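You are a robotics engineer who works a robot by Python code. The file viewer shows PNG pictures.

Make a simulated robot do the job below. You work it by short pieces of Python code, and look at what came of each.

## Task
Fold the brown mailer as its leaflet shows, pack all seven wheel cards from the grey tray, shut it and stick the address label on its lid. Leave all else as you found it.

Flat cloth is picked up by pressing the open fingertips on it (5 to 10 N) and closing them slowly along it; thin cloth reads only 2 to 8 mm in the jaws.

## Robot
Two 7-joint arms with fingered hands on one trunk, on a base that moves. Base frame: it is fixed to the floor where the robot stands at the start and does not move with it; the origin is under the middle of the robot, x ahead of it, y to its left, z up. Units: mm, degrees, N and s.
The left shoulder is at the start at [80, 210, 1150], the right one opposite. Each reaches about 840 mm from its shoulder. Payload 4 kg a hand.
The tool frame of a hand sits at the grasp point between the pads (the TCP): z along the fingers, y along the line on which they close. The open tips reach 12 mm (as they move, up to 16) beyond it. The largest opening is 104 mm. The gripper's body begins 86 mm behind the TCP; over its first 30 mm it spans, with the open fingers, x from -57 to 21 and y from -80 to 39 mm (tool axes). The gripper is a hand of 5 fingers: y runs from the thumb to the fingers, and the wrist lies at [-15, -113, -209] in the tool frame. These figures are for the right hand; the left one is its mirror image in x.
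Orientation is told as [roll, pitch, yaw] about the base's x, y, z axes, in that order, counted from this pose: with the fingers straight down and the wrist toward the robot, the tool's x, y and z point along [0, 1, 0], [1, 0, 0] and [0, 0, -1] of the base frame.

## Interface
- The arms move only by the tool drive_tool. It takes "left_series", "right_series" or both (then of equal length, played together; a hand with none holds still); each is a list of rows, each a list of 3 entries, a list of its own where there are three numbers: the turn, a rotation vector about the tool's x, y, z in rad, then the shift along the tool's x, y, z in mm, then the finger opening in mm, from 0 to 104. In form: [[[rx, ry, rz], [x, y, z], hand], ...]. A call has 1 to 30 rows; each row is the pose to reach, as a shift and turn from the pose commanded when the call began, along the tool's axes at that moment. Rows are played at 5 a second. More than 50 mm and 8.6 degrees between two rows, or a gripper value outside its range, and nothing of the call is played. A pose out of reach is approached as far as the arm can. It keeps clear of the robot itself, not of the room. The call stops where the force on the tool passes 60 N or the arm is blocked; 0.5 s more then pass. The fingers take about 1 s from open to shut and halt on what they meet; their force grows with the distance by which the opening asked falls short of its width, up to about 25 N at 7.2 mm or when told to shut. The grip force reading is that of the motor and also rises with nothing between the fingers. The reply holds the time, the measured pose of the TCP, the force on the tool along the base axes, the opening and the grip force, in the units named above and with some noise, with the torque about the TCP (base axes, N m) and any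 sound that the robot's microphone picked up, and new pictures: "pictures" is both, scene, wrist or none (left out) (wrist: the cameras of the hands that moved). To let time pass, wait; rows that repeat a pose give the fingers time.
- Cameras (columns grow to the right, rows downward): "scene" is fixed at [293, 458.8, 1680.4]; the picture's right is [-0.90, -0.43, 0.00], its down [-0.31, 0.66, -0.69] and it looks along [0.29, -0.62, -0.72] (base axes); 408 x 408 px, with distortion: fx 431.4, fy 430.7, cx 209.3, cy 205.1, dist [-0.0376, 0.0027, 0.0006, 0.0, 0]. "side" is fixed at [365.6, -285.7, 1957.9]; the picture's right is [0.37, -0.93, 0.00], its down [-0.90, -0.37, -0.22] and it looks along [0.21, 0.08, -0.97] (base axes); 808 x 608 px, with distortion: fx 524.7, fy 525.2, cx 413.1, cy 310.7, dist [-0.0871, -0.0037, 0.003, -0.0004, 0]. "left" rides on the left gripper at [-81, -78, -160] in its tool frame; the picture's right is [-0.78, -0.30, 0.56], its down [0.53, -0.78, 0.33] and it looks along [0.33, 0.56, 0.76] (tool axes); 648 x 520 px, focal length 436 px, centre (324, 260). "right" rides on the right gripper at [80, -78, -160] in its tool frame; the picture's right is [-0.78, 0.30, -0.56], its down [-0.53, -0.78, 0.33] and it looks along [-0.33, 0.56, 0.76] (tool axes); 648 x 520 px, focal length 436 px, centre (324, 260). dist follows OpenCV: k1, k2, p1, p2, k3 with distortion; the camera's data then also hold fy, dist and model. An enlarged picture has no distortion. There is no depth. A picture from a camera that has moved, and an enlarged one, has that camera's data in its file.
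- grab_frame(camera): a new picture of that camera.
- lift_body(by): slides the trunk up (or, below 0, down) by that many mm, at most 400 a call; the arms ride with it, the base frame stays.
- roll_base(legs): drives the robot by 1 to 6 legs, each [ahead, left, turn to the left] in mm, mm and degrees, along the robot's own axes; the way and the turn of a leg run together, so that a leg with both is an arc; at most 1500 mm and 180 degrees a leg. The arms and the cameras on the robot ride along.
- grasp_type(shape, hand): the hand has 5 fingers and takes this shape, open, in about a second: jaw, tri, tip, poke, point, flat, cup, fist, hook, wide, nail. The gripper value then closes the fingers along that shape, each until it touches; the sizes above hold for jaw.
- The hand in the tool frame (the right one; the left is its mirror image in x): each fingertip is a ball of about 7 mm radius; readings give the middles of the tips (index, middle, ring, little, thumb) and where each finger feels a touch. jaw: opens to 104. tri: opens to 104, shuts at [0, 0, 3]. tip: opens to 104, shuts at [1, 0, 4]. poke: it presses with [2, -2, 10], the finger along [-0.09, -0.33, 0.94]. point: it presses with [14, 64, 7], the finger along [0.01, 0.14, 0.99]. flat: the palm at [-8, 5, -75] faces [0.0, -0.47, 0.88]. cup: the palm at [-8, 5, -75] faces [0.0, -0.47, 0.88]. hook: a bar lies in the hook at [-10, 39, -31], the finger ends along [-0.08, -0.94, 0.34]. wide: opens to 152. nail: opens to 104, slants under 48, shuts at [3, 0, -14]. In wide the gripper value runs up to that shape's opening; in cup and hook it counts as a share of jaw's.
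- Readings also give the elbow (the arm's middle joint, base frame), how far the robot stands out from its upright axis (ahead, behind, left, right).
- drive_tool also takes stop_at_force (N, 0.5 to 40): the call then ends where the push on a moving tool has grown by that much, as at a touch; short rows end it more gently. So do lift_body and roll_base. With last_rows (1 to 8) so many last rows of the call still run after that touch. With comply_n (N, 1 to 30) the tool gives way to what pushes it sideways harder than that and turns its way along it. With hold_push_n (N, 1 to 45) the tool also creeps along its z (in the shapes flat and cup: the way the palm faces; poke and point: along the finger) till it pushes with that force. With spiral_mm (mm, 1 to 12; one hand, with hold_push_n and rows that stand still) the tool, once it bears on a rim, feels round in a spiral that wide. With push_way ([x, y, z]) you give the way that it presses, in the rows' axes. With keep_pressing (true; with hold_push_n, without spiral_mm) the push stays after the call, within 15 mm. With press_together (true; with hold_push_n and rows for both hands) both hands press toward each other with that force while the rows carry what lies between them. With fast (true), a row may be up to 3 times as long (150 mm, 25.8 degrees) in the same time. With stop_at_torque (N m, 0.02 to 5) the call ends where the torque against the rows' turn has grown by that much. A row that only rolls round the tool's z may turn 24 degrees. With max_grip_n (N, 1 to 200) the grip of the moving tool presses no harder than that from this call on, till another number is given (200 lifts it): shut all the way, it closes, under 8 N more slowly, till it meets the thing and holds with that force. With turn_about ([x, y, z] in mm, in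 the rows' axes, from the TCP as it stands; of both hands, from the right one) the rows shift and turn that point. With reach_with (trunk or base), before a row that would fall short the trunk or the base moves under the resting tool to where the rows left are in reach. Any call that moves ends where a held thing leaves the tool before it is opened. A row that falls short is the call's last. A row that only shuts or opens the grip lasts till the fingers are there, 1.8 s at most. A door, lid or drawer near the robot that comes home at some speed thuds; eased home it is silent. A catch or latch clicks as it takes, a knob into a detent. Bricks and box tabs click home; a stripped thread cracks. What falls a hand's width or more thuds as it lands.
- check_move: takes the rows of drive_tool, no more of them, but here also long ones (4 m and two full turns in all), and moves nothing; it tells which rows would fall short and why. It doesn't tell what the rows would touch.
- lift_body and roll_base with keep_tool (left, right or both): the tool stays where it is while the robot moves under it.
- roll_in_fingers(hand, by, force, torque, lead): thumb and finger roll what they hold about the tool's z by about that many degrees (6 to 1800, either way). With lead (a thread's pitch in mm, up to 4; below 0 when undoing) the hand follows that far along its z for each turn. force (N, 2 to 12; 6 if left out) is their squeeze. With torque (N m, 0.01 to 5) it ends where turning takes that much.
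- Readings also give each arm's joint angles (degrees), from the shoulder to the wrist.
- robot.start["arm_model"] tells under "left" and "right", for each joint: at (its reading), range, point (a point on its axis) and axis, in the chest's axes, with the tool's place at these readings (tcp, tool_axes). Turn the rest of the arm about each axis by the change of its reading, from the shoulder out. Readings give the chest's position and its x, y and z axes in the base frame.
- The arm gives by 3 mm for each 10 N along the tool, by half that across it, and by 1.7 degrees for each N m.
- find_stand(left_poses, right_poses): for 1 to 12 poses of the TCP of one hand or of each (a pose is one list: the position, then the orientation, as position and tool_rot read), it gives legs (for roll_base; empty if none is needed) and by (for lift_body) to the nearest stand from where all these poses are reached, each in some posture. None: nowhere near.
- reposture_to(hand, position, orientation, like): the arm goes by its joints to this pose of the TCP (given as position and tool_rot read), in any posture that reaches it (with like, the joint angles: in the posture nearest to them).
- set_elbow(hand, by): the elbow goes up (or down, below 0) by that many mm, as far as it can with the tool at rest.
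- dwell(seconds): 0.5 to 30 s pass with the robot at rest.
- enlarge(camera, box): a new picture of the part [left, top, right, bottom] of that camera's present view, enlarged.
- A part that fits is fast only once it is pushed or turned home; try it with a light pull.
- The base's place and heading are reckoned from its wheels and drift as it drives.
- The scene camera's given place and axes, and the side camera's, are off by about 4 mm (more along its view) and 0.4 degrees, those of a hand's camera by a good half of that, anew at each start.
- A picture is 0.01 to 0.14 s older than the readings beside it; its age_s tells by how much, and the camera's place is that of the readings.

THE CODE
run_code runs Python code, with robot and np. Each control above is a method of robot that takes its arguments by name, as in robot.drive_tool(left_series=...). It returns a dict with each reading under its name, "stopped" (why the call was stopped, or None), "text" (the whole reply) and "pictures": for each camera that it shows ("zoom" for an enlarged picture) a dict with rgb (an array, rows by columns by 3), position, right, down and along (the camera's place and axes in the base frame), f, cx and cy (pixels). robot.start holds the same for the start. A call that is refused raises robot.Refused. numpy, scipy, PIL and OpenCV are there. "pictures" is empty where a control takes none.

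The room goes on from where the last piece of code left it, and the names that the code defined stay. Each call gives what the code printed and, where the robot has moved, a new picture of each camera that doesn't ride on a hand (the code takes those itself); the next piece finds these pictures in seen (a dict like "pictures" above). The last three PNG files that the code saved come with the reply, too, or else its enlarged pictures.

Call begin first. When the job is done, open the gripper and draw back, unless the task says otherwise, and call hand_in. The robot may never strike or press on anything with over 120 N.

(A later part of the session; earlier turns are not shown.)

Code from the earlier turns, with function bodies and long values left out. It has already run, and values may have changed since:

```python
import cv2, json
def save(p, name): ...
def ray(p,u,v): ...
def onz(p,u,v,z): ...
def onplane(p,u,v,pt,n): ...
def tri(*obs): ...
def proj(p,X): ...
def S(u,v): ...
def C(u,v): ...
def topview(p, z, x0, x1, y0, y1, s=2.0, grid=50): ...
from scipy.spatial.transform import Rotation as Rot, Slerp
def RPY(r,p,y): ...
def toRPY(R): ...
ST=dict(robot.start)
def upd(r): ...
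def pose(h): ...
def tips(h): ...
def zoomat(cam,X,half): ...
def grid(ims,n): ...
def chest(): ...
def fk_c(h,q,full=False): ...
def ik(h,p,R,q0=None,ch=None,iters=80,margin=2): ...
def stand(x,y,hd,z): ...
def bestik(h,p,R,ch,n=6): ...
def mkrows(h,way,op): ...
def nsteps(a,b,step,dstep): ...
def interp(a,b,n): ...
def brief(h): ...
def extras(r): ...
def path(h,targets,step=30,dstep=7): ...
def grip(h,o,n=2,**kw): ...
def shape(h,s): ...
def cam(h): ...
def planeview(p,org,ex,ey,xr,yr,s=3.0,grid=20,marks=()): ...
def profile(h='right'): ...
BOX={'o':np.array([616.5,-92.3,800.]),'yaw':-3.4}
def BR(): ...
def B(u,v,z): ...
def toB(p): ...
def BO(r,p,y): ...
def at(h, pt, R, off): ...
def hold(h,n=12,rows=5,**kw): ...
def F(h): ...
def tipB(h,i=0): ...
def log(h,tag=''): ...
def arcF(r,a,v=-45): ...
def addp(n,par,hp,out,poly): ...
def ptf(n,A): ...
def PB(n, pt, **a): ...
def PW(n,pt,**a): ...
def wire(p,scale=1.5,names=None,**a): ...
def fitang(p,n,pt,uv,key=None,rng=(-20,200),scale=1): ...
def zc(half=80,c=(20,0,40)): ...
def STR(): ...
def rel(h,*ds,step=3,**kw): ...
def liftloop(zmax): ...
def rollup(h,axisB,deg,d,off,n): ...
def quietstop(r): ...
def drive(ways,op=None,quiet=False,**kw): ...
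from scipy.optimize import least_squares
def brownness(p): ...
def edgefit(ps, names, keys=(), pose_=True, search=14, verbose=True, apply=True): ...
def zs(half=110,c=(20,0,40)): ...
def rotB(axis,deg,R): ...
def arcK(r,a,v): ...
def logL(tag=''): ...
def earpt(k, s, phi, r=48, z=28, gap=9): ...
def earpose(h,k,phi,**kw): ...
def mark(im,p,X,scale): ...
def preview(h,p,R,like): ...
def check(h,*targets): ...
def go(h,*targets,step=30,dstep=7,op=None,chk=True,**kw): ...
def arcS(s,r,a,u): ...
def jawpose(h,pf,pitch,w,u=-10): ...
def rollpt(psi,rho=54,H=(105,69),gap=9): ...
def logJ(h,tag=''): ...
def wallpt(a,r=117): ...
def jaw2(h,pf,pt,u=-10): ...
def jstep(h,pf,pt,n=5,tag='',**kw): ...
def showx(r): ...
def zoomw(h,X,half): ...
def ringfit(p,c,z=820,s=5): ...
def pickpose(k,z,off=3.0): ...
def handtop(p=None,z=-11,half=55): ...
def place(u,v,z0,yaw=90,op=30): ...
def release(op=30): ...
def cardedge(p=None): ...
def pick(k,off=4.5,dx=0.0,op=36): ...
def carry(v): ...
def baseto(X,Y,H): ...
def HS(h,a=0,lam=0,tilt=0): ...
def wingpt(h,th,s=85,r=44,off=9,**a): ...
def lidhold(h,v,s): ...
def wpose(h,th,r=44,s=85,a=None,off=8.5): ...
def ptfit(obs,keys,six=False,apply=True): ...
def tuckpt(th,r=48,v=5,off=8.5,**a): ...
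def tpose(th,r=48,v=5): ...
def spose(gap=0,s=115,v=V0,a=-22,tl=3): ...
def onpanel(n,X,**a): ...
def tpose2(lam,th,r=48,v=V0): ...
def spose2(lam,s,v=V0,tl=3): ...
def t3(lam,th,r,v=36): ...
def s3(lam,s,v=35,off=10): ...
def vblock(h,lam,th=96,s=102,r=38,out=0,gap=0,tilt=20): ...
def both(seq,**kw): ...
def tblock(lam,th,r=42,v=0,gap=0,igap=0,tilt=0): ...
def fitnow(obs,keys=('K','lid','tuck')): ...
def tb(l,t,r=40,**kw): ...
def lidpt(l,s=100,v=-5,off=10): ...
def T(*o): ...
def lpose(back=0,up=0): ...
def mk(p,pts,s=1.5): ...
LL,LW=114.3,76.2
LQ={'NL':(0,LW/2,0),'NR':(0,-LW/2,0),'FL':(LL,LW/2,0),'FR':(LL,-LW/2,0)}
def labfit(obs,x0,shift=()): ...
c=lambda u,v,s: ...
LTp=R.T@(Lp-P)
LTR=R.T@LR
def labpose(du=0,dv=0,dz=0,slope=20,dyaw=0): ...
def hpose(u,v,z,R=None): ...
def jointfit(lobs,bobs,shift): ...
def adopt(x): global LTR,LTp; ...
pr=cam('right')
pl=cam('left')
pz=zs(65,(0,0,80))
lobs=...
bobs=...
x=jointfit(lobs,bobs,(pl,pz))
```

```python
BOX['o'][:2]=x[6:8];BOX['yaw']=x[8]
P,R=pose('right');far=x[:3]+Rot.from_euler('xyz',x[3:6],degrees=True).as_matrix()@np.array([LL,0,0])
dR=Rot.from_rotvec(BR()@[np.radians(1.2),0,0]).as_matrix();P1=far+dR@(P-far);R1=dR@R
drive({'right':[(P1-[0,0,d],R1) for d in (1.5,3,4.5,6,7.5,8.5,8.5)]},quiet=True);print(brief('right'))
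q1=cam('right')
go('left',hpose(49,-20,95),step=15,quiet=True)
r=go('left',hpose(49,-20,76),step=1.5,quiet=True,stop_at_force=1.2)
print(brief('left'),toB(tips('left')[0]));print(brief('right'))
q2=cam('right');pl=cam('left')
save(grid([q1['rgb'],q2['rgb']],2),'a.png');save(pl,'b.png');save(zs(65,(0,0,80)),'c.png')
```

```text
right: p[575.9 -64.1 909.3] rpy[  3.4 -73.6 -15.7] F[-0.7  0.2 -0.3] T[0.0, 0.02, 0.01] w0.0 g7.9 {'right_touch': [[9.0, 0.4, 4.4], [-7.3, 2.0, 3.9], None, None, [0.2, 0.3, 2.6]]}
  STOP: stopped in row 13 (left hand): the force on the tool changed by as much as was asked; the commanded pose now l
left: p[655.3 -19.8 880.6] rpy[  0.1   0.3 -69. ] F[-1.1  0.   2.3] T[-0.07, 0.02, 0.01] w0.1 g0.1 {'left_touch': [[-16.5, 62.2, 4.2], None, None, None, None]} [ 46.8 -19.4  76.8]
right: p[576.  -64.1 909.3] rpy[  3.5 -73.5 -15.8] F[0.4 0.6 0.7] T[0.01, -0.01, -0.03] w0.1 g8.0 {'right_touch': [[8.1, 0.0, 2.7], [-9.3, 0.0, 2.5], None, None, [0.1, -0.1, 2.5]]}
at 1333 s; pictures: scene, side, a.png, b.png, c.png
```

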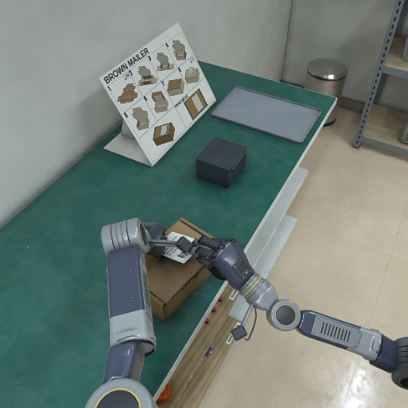

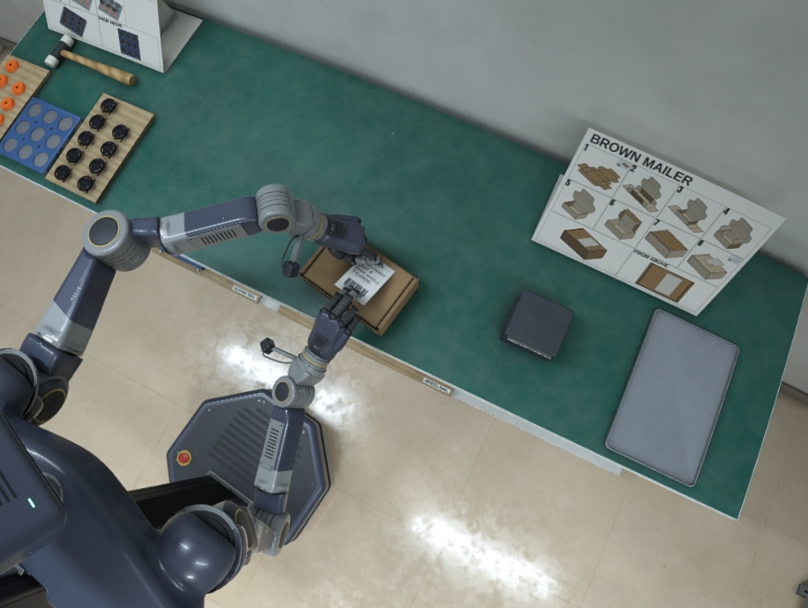

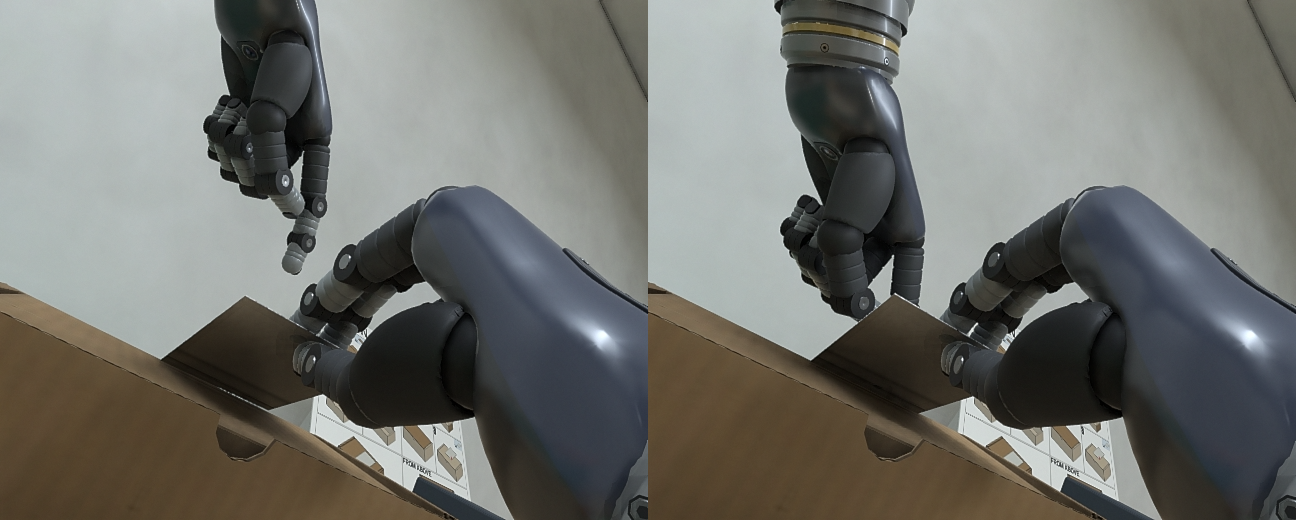

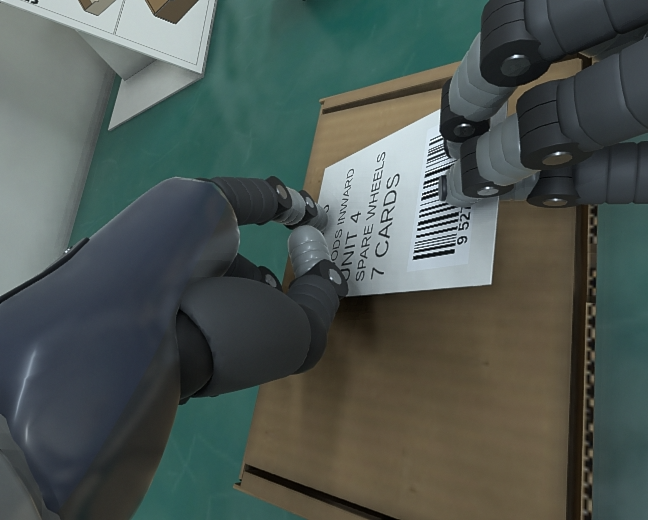

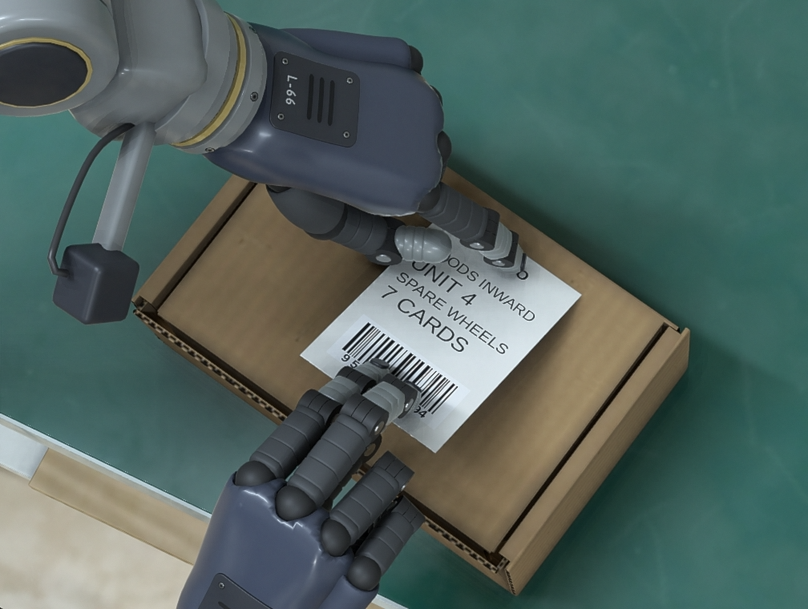

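```python
hold('left',2,rows=3,quiet=True);print(brief('left'))
P,R=pose('right')
drive({'right':[(P,R)]*4},{'right':[4,7,10,10]},quiet=True);print(brief('right'))
q1=cam('left')
drive({'right':[(P+BR()@[du,0,dz],R) for du,dz in ((-3,-1),(-6,-2),(-9,-4),(-12,-6),(-15,-7),(-18,-8),(-22,-9),(-28,-9),(-40,-7),(-60,0))]},quiet=True);print(brief('right'));print(brief('left'))
q2=cam('left')
save(grid([q1['rgb'],q2['rgb']],2),'a.png');save(zs(65,(0,0,80)),'c.png')
```

```text
left: p[656.2 -19.5 880.1] rpy[ -0.1   0.2 -69.1] F[ 0.4 -0.1  1.2] T[-0.14, 0.0, 0.03] w0.1 g0.0 {'left_touch': [[-14.3, 60.9, 6.2], None, None, None, None]}
right: p[575.9 -64.1 909.4] rpy[  3.3 -73.5 -15.7] F[0.2 0.3 0.7] T[0.02, -0.02, 0.02] w7.2 g0.0 
right: p[517.9 -50.6 908.3] rpy[  3.3 -73.4 -15.7] F[-1.1 -0.2 -0.8] T[-0.04, 0.02, -0.02] w10.4 g0.1 
left: p[656.5 -21.3 877.1] rpy[ -0.1   0.3 -69.1] F[-0.1  0.3  1.1] T[-0.05, 0.0, -0.02] w0.2 g0.1 {'left_touch': [[-14.5, 62.0, 6.7], None, None, None, None]}
at 1339 s; pictures: scene, side, a.png, c.png
```

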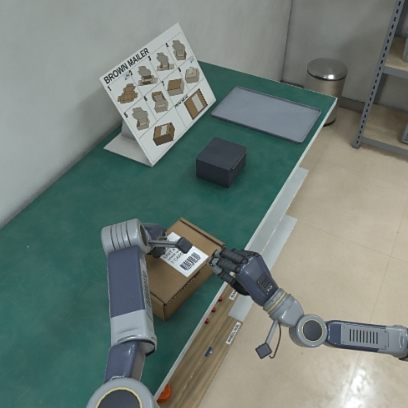

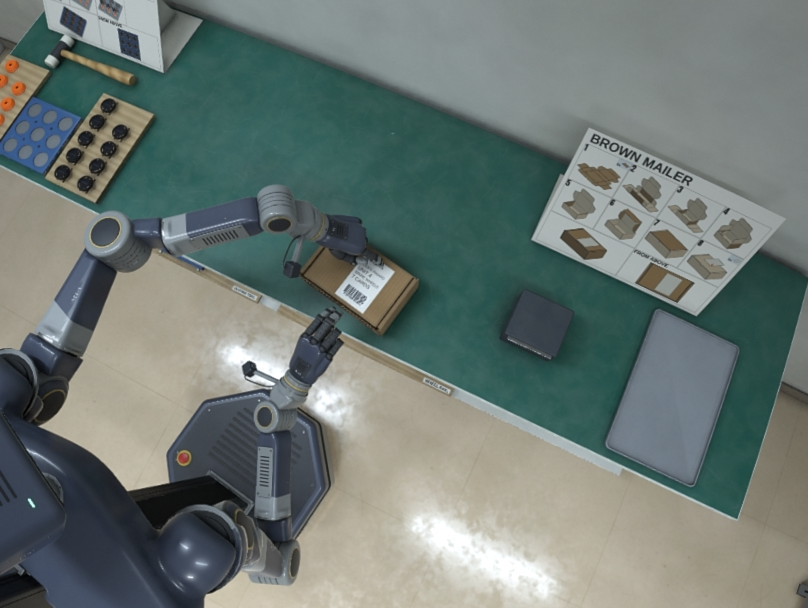

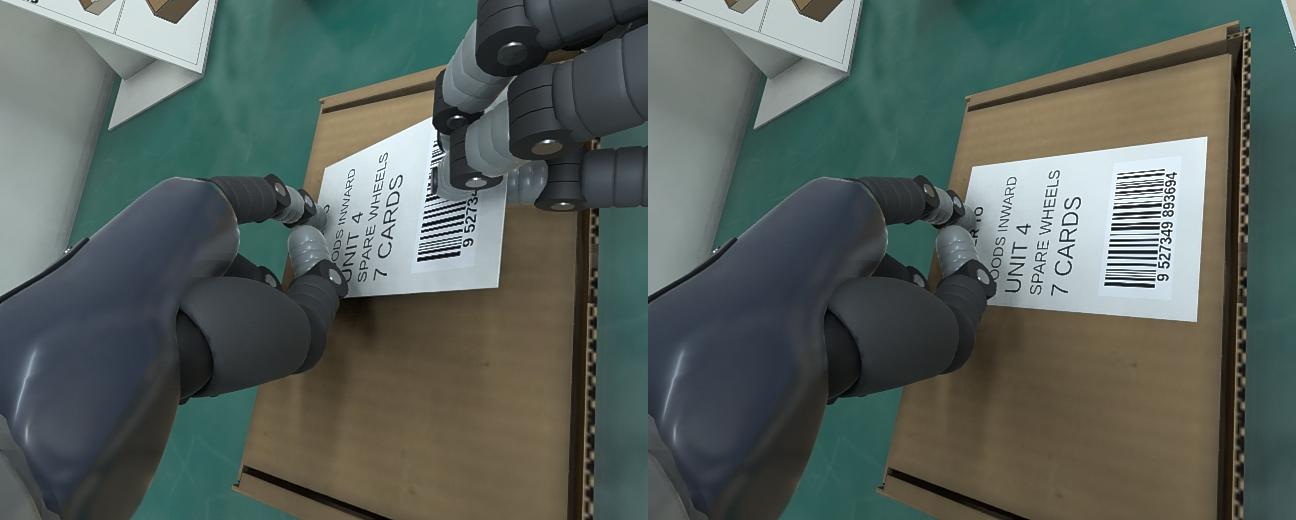

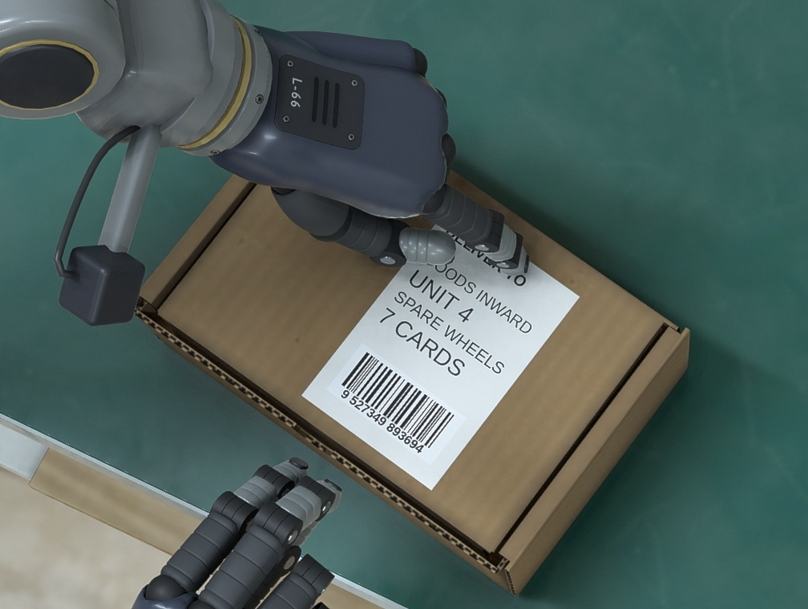

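```python
P,R=pose('right');go('right',(P+BR()@[-20,-60,60],R),(P+BR()@[-20,-150,80],R),step=25,op=60,quiet=True,max_grip_n=200)
def press(u,v,n=10,first=False):
    if not first:
        go('left',hpose(u,v,88),step=25,quiet=True)
        go('left',hpose(u,v,64),step=2.5,quiet=True,stop_at_force=3)
    r=drive({'left':[pose('left')]*7},quiet=True,hold_push_n=n,push_way=[0,0,1])
    t=toB(tips('left')[0]);print((u,v),t.round(1),ST['left_contact_force'],ST.get('heard') if 'heard' in r else '')
    p,R=pose('left');go('left',(p+[0,0,16],R),step=8,quiet=True)
press(48,-20,first=True)
for u,v in ((0,-21),(-44,-21),(-44,6),(0,6),(44,6),(44,-49),(0,-49),(-44,-49),(0,-21)): press(u,v)
go('left',hpose(0,0,140),hpose(-20,200,200),step=30,quiet=True);upd(robot.dwell(seconds=1))
save(zs(65,(0,0,70)),'a.png');save(cv2.resize(zoomat('scene',B(0,0,50),48)['rgb'],None,fx=2,fy=2,interpolation=cv2.INTER_CUBIC),'b.png')
```

```text
(48, -20) [ 47.5 -20.6  71.6] [-0.5, 2.6, 9.5] 
  STOP: stopped in row 10 (left hand): the force on the tool changed by as much as was asked; the commanded pose now l
(0, -21) [  0.1 -21.9  71.1] [0.4, 1.7, 8.6] 
  STOP: stopped in row 11 (left hand): the force on the tool changed by as much as was asked; the commanded pose now l
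(-44, -21) [-43.9 -21.2  69. ] [-1.0, 1.4, 9.2] 
  STOP: stopped in row 10 (left hand): the force on the tool changed by as much as was asked; the commanded pose now l
(-44, 6) [-45.8   7.6  70.3] [0.0, 2.5, 9.4] 
  STOP: stopped in row 10 (left hand): the force on the tool changed by as much as was asked; the commanded pose now l
(0, 6) [-0.3  6.8 72.4] [-1.0, 1.7, 8.5] 
  STOP: stopped in row 9 (left hand): the force on the tool changed by as much as was asked; the commanded pose now li
(44, 6) [43.9  6.  73.1] [-0.8, 1.7, 9.0] 
  STOP: stopped in row 9 (left hand): the force on the tool changed by as much as was asked; the commanded pose now li
(44, -49) [ 44.8 -48.   73. ] [-0.4, 3.3, 9.5] 
  STOP: stopped in row 9 (left hand): the force on the tool changed by as much as was asked; the commanded pose now li
(0, -49) [ -0.  -47.6  70.2] [0.0, 3.3, 9.9] 
  STOP: stopped in row 10 (left hand): the force on the tool changed by as much as was asked; the commanded pose now l
(-44, -49) [-43.9 -47.5  68.3] [-0.6, 1.2, 8.5] 
  STOP: stopped in row 9 (left hand): the force on the tool changed by as much as was asked; the commanded pose now li
(0, -21) [  0.2 -21.3  70.4] [-0.6, 2.3, 8.7]
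at 1402 s; pictures: scene, side, a.png, b.png
```

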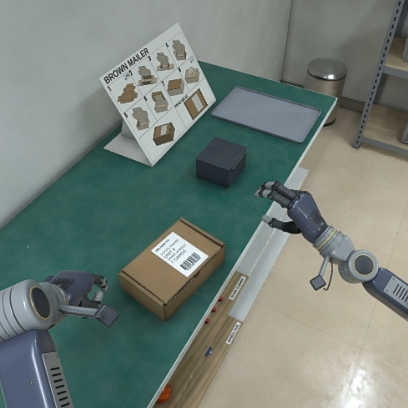

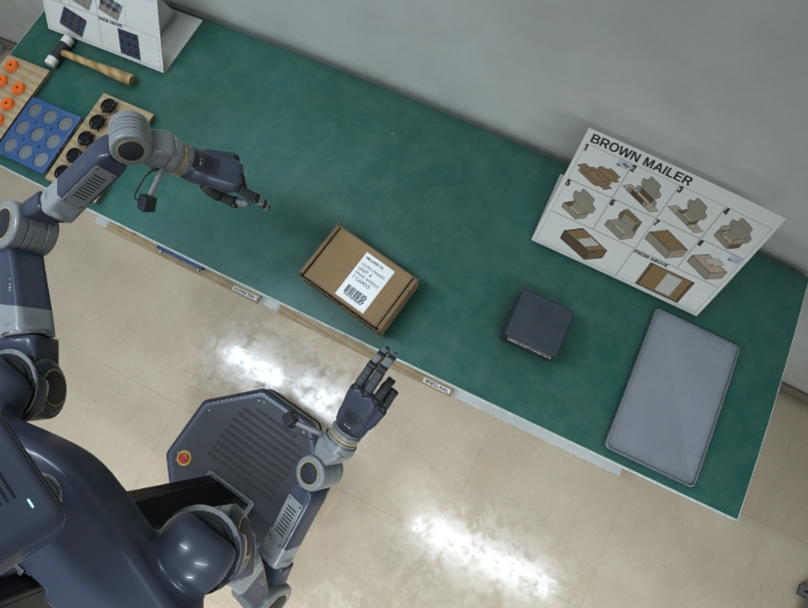

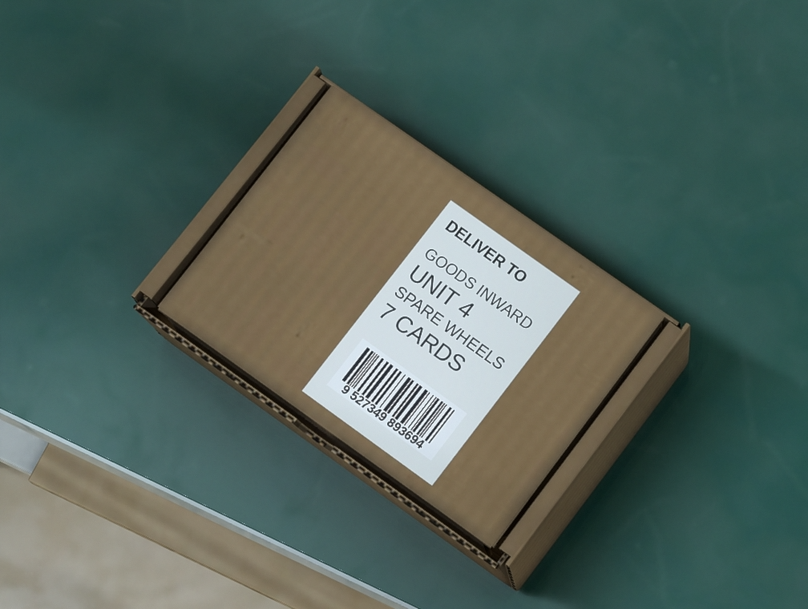

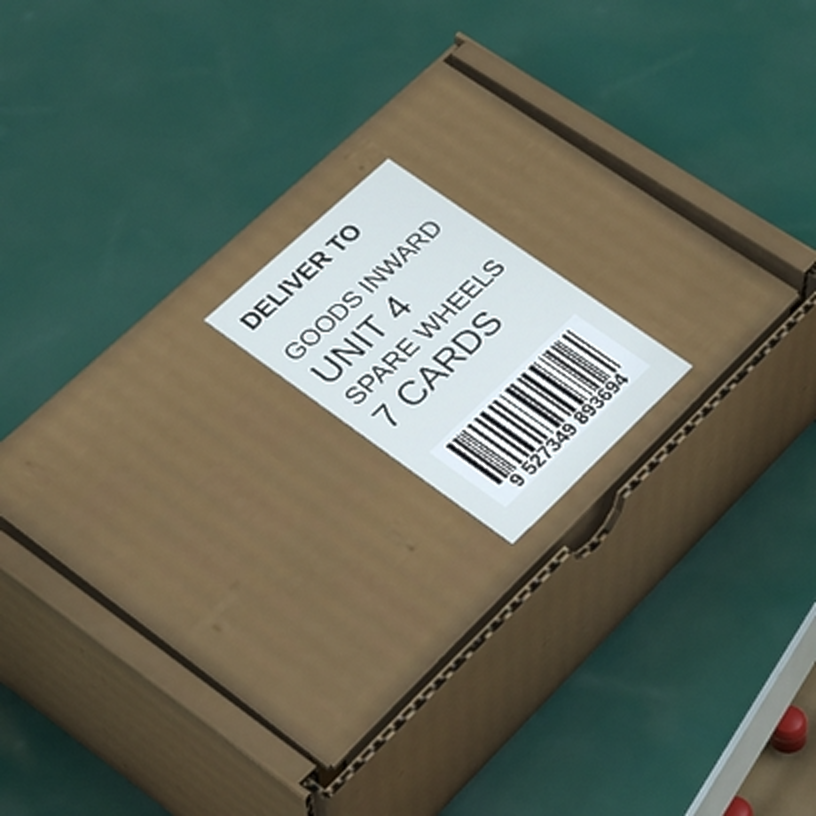

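```python
pz=zs(65,(0,0,70))
src=np.float32([(318,68),(689,326),(511,569),(133,296)]);H=cv2.getPerspectiveTransform(src,np.float32([(72,111),(72,-111),(-71,-111),(-71,111)]))
q=cv2.perspectiveTransform(np.float32([[(451,200),(580,292),(434,485),(302,391)]]),H)[0];print(q.round(1),q.mean(0).round(1))
a=zoomat('scene',B(-60,105,35),22);b=zoomat('scene',B(60,105,35),22)
save(grid([cv2.resize(s['rgb'],None,fx=1.5,fy=1.5,interpolation=cv2.INTER_CUBIC) for s in (a,b)],2),'a.png')
w=[(B(-20,280,170),HS('left',0,0,25))]
shape('left','tip')
print(check('left',(B(-20,280,230),HS('left',0,0,50)),*w))
go('left',(B(-20,280,230),HS('left',0,0,50)),(B(10,220,90),HS('left',0,0,25)),step=30,dstep=8,op=10,quiet=True);upd(robot.dwell(seconds=.6))
pl=cam('left');save(cv2.resize(pl['rgb'],None,fx=1.5,fy=1.5,interpolation=cv2.INTER_CUBIC),'b.png');zl=zoomw('left',B(-60,100,35),75);save(zl,'c.png')
```

```text
[[ 55.9  18. ]
 [ 55.1 -59.2]
 [-60.3 -58.8]
 [-60.7  18.2]] [ -2.5 -20.5]
every row is in reach
at 1407 s; pictures: scene, side, a.png, b.png, c.png
```

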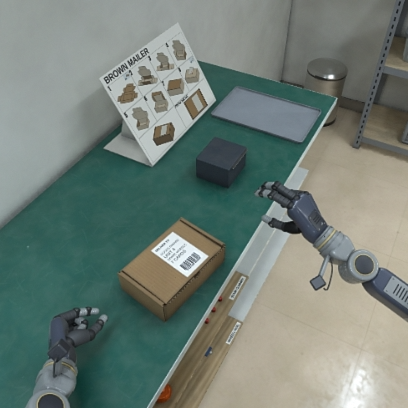

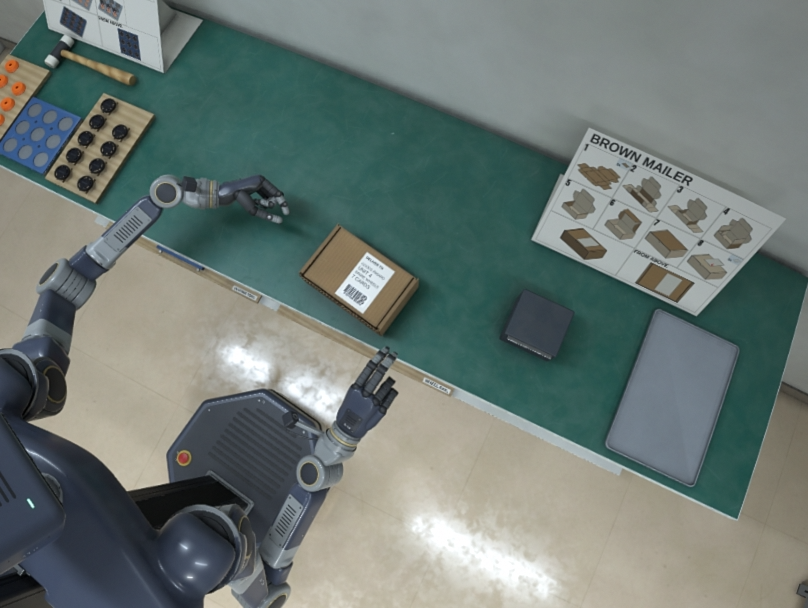

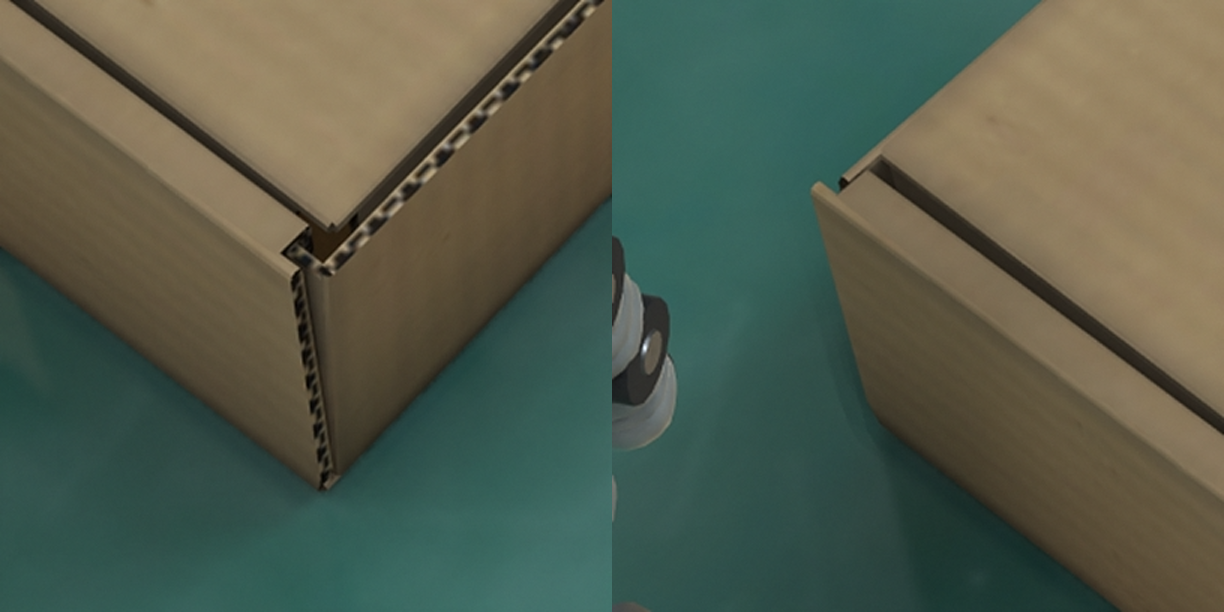

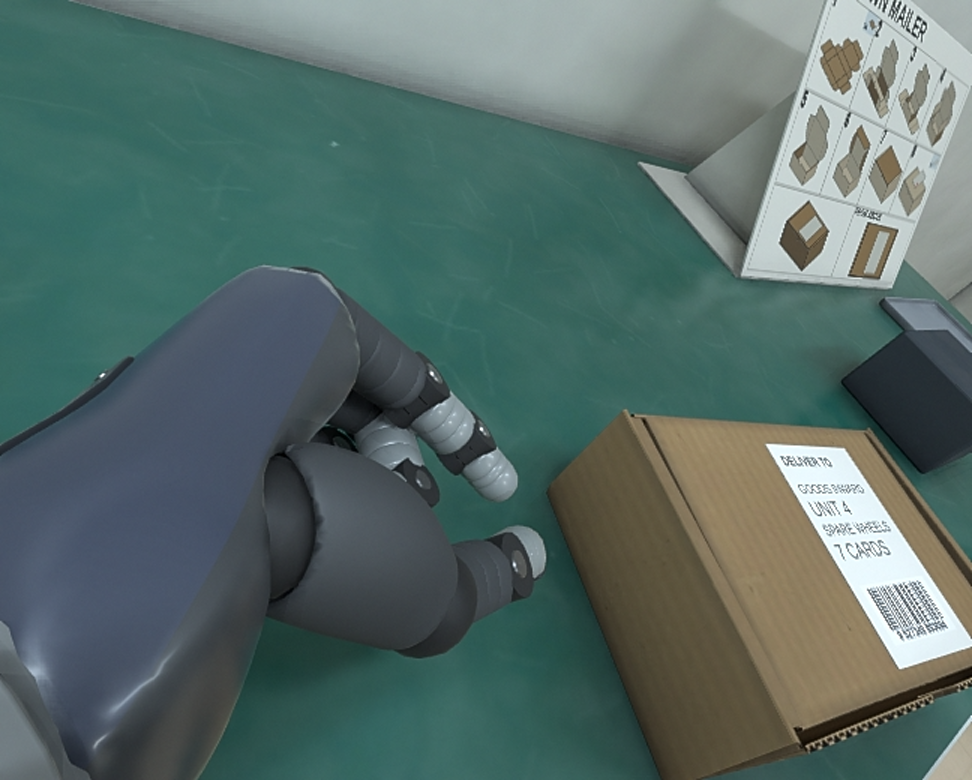

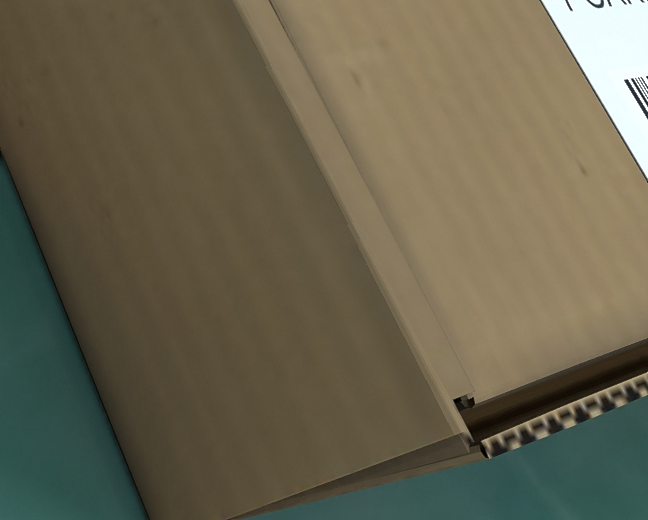

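```python
def labpx(p):
    g=p['rgb'].astype(float).min(2);m=(g>150).astype(np.uint8)
    n,lab,st,_=cv2.connectedComponentsWithStats(m);i=1+np.argmax(st[1:,4]);cs,_=cv2.findContours((lab==i).astype(np.uint8),cv2.RETR_EXTERNAL,cv2.CHAIN_APPROX_NONE)
    M=cv2.moments(max(cs,key=cv2.contourArea));return np.array([M['m10'],M['m01']])/M['m00']
before=zs(65,(0,0,70))
RT=BO(0,0,-85)
go('left',(B(0,230,200),HS('left',0,0,55)),(B(0,100,190),RT),(B(0,18,110),RT),step=30,dstep=8,op=40,quiet=True)
go('left',(B(0,18,86),RT),step=10,quiet=True)
go('left',(B(0,18,68),RT),step=2,quiet=True,stop_at_force=2.5)
r=drive({'left':[pose('left')]*3},quiet=True,hold_push_n=5);print(brief('left'))
r=drive({'left':[pose('left')]*5},{'left':[44,48,52,52,52]},quiet=True,hold_push_n=5);print(brief('left'))
p,R=pose('left');go('left',(p+[0,0,25],R),step=8,quiet=True)
go('left',(B(0,30,150),RT),(B(-20,220,220),RT),step=30,quiet=True);upd(robot.dwell(seconds=1))
after=zs(65,(0,0,70));print(labpx(before),labpx(after))
d=np.abs(before['rgb'].astype(int)-after['rgb'].astype(int)).astype(np.uint8)
save(np.clip(d.astype(int)*3,0,255),'a.png');save(after,'b.png')
```

```text
STOP: stopped in row 7 (left hand): the force on the tool changed by as much as was asked; the commanded pose now li
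left: p[627.3 -37.5 879.8] rpy[  0.   -0.5 -98.1] F[-0.2  1.2  5. ] T[-0.01, 0.01, -0.05] w39.5 g0.1 {'left_touch': [[-3.5, 28.8, 11.7], None, None, None, [-3.8, -32.5, 12.0]]}
left: p[627.4 -37.8 881.1] rpy[  0.   -0.6 -98.1] F[-0.3 -1.   4.8] T[-0.07, 0.05, 0.03] w56.0 g0.0 {'left_touch': [[-3.2, 38.0, 11.6], None, None, None, [-2.5, -40.2, 11.6]]}
[440.6 342. ] [440.6 342. ]
at 1422 s; pictures: scene, side, a.png, b.png
```

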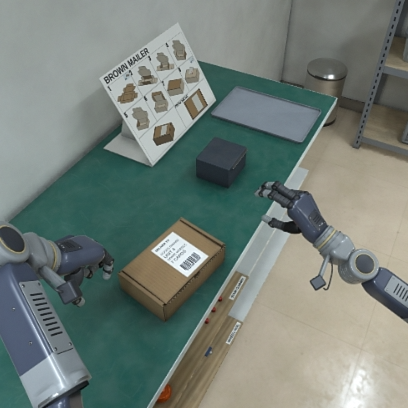

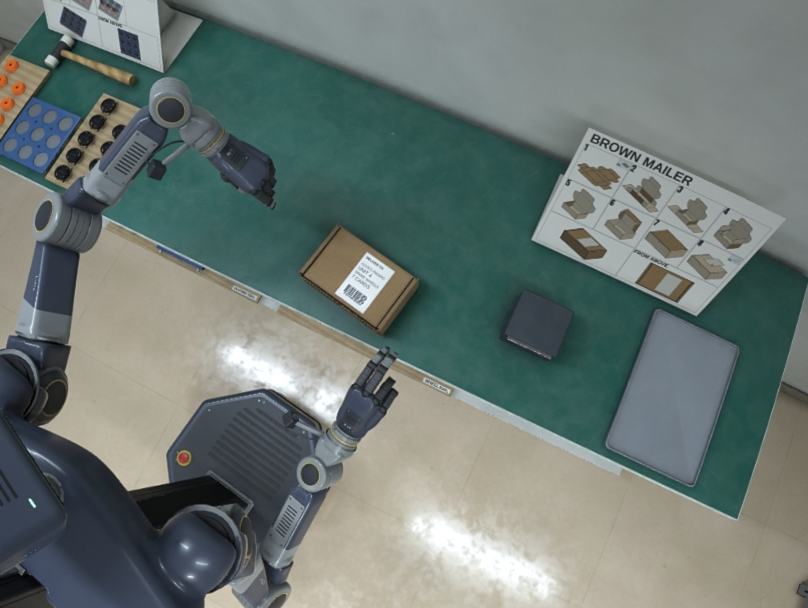

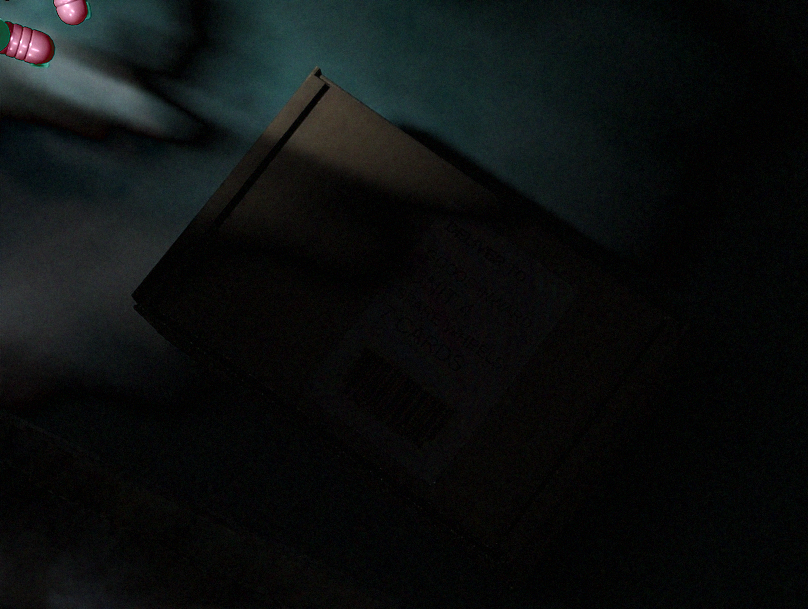

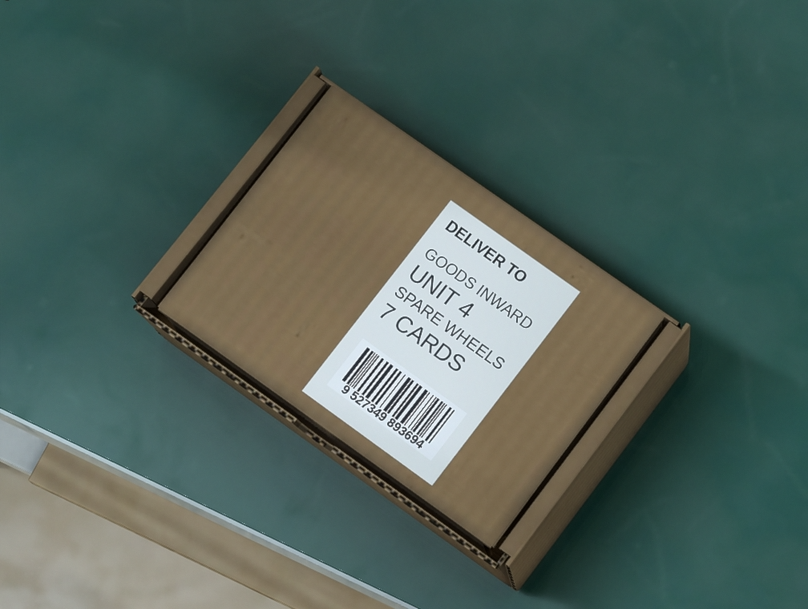

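```python
p,R=pose('left');go('left',(p+[-120,60,30],R),step=30,quiet=True)
p,R=pose('right');go('right',(p+[0,0,40],R),step=30,quiet=True)
r=upd(robot.roll_base(legs=[[-150,0,0]]));print(r['stopped'],ST['robot x, y, heading'])
shape('left','jaw');shape('right','jaw')
b1=zs(65,(0,0,70));c1=zoomat('scene',B(0,0,50),48)
r=upd(robot.dwell(seconds=30));showx(r)
b2=zs(65,(0,0,70));c2=zoomat('scene',B(0,0,50),48)
print(labpx(b1),labpx(b2),labpx(c1),labpx(c2));print(brief('left'));print(brief('right'))
now=cam('side')['rgb'];st=robot.start['pictures']['side']['rgb']
save(st,'a.png');save(cv2.addWeighted(np.ascontiguousarray(now),.5,np.ascontiguousarray(st),.5,0),'b.png');save(cv2.resize(c2['rgb'],None,fx=2,fy=2,interpolation=cv2.INTER_CUBIC),'c.png')
```

```text
None [-102.8, 187.0, -10.6]
[440.6 342. ] [440.6 342. ] [224.6 173.9] [224.6 173.9]
left: p[ 389.   252.2 1053.1] rpy[  0.1   0.3 -98.3] F[ 1.2 -0.4 -0.2] T[-0.04, 0.01, 0.0] w96.7 g0.0 
right: p[ 317.8 -164.  1027.7] rpy[  3.4 -73.4 -15.5] F[1.1 0.2 0.4] T[0.01, 0.0, 0.0] w94.7 g0.0
at 1459 s; pictures: scene, side, a.png, b.png, c.png
```

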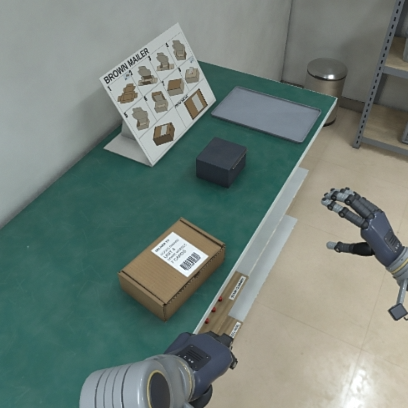

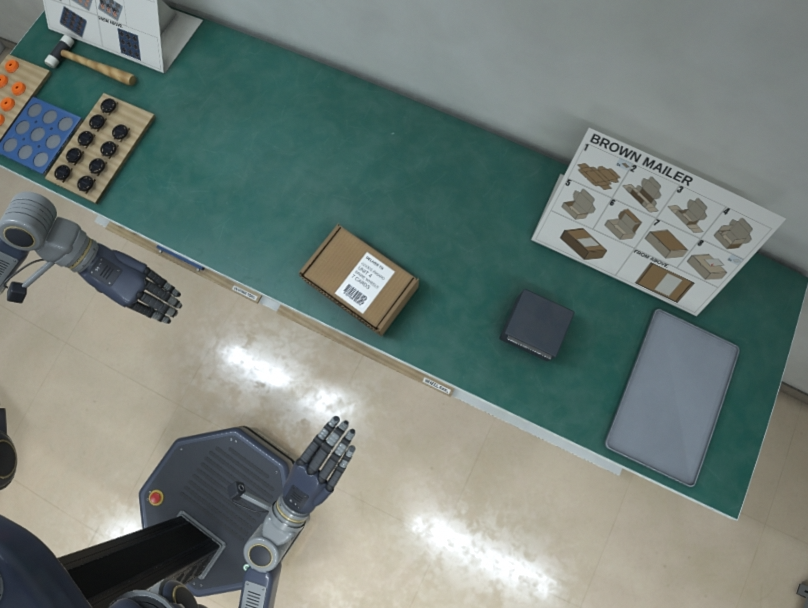

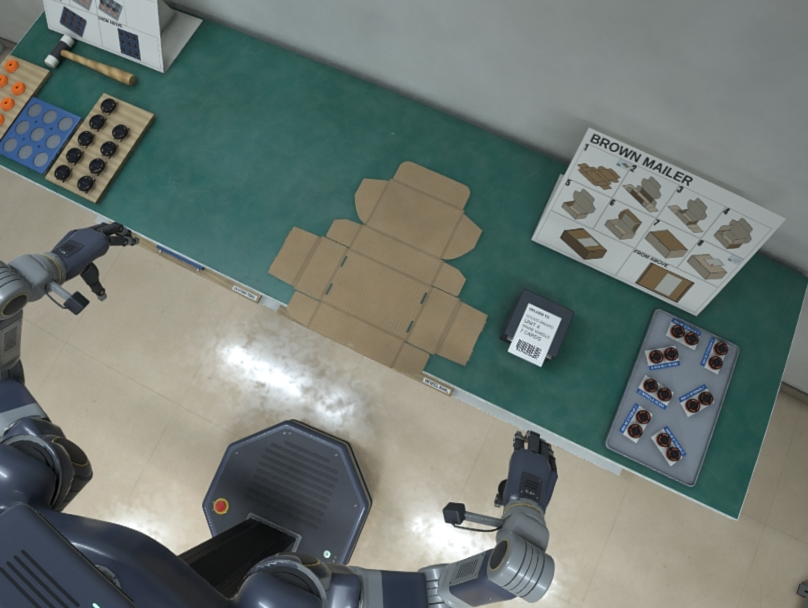

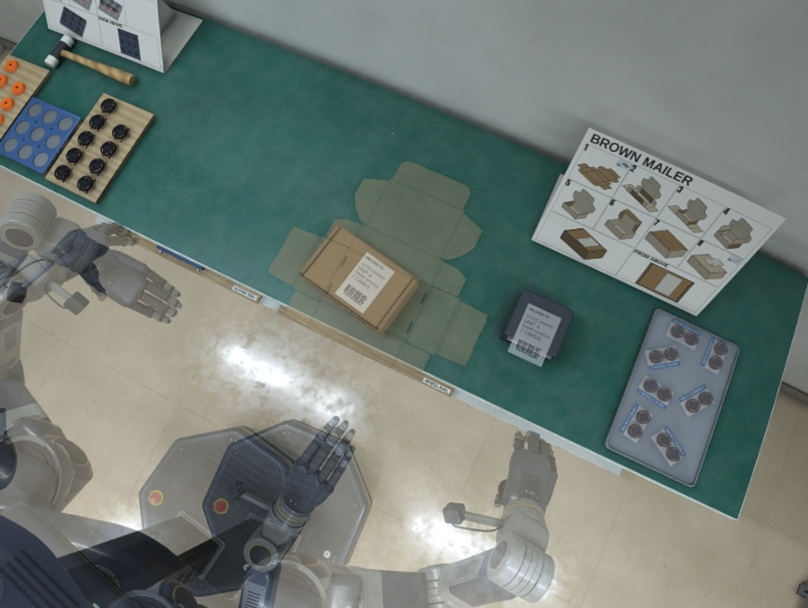

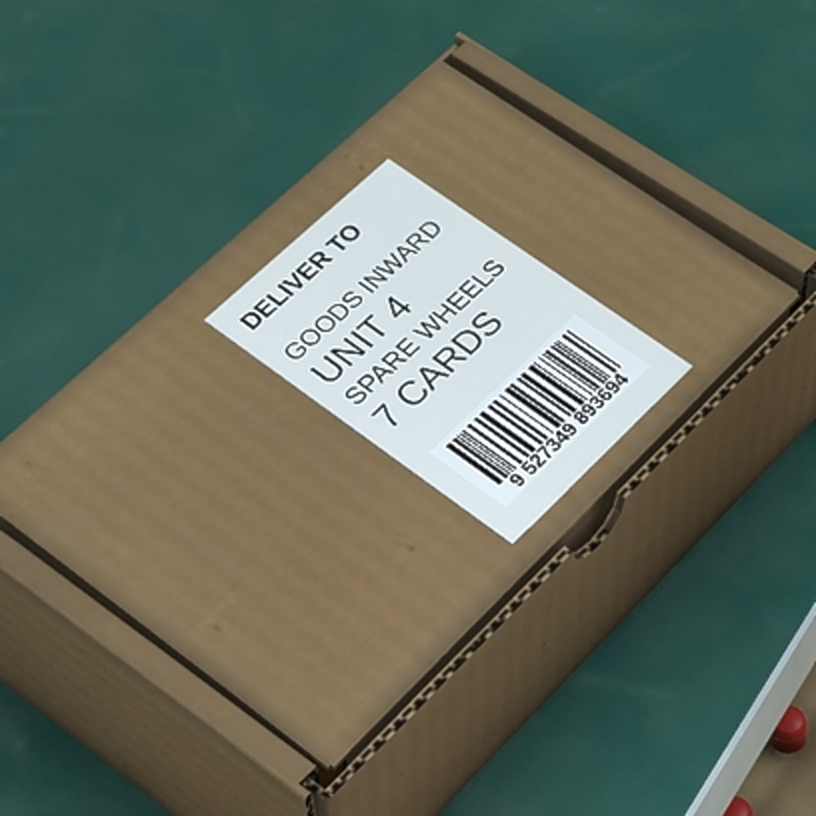

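Request:
hand_in()

```text
Handed in.
```

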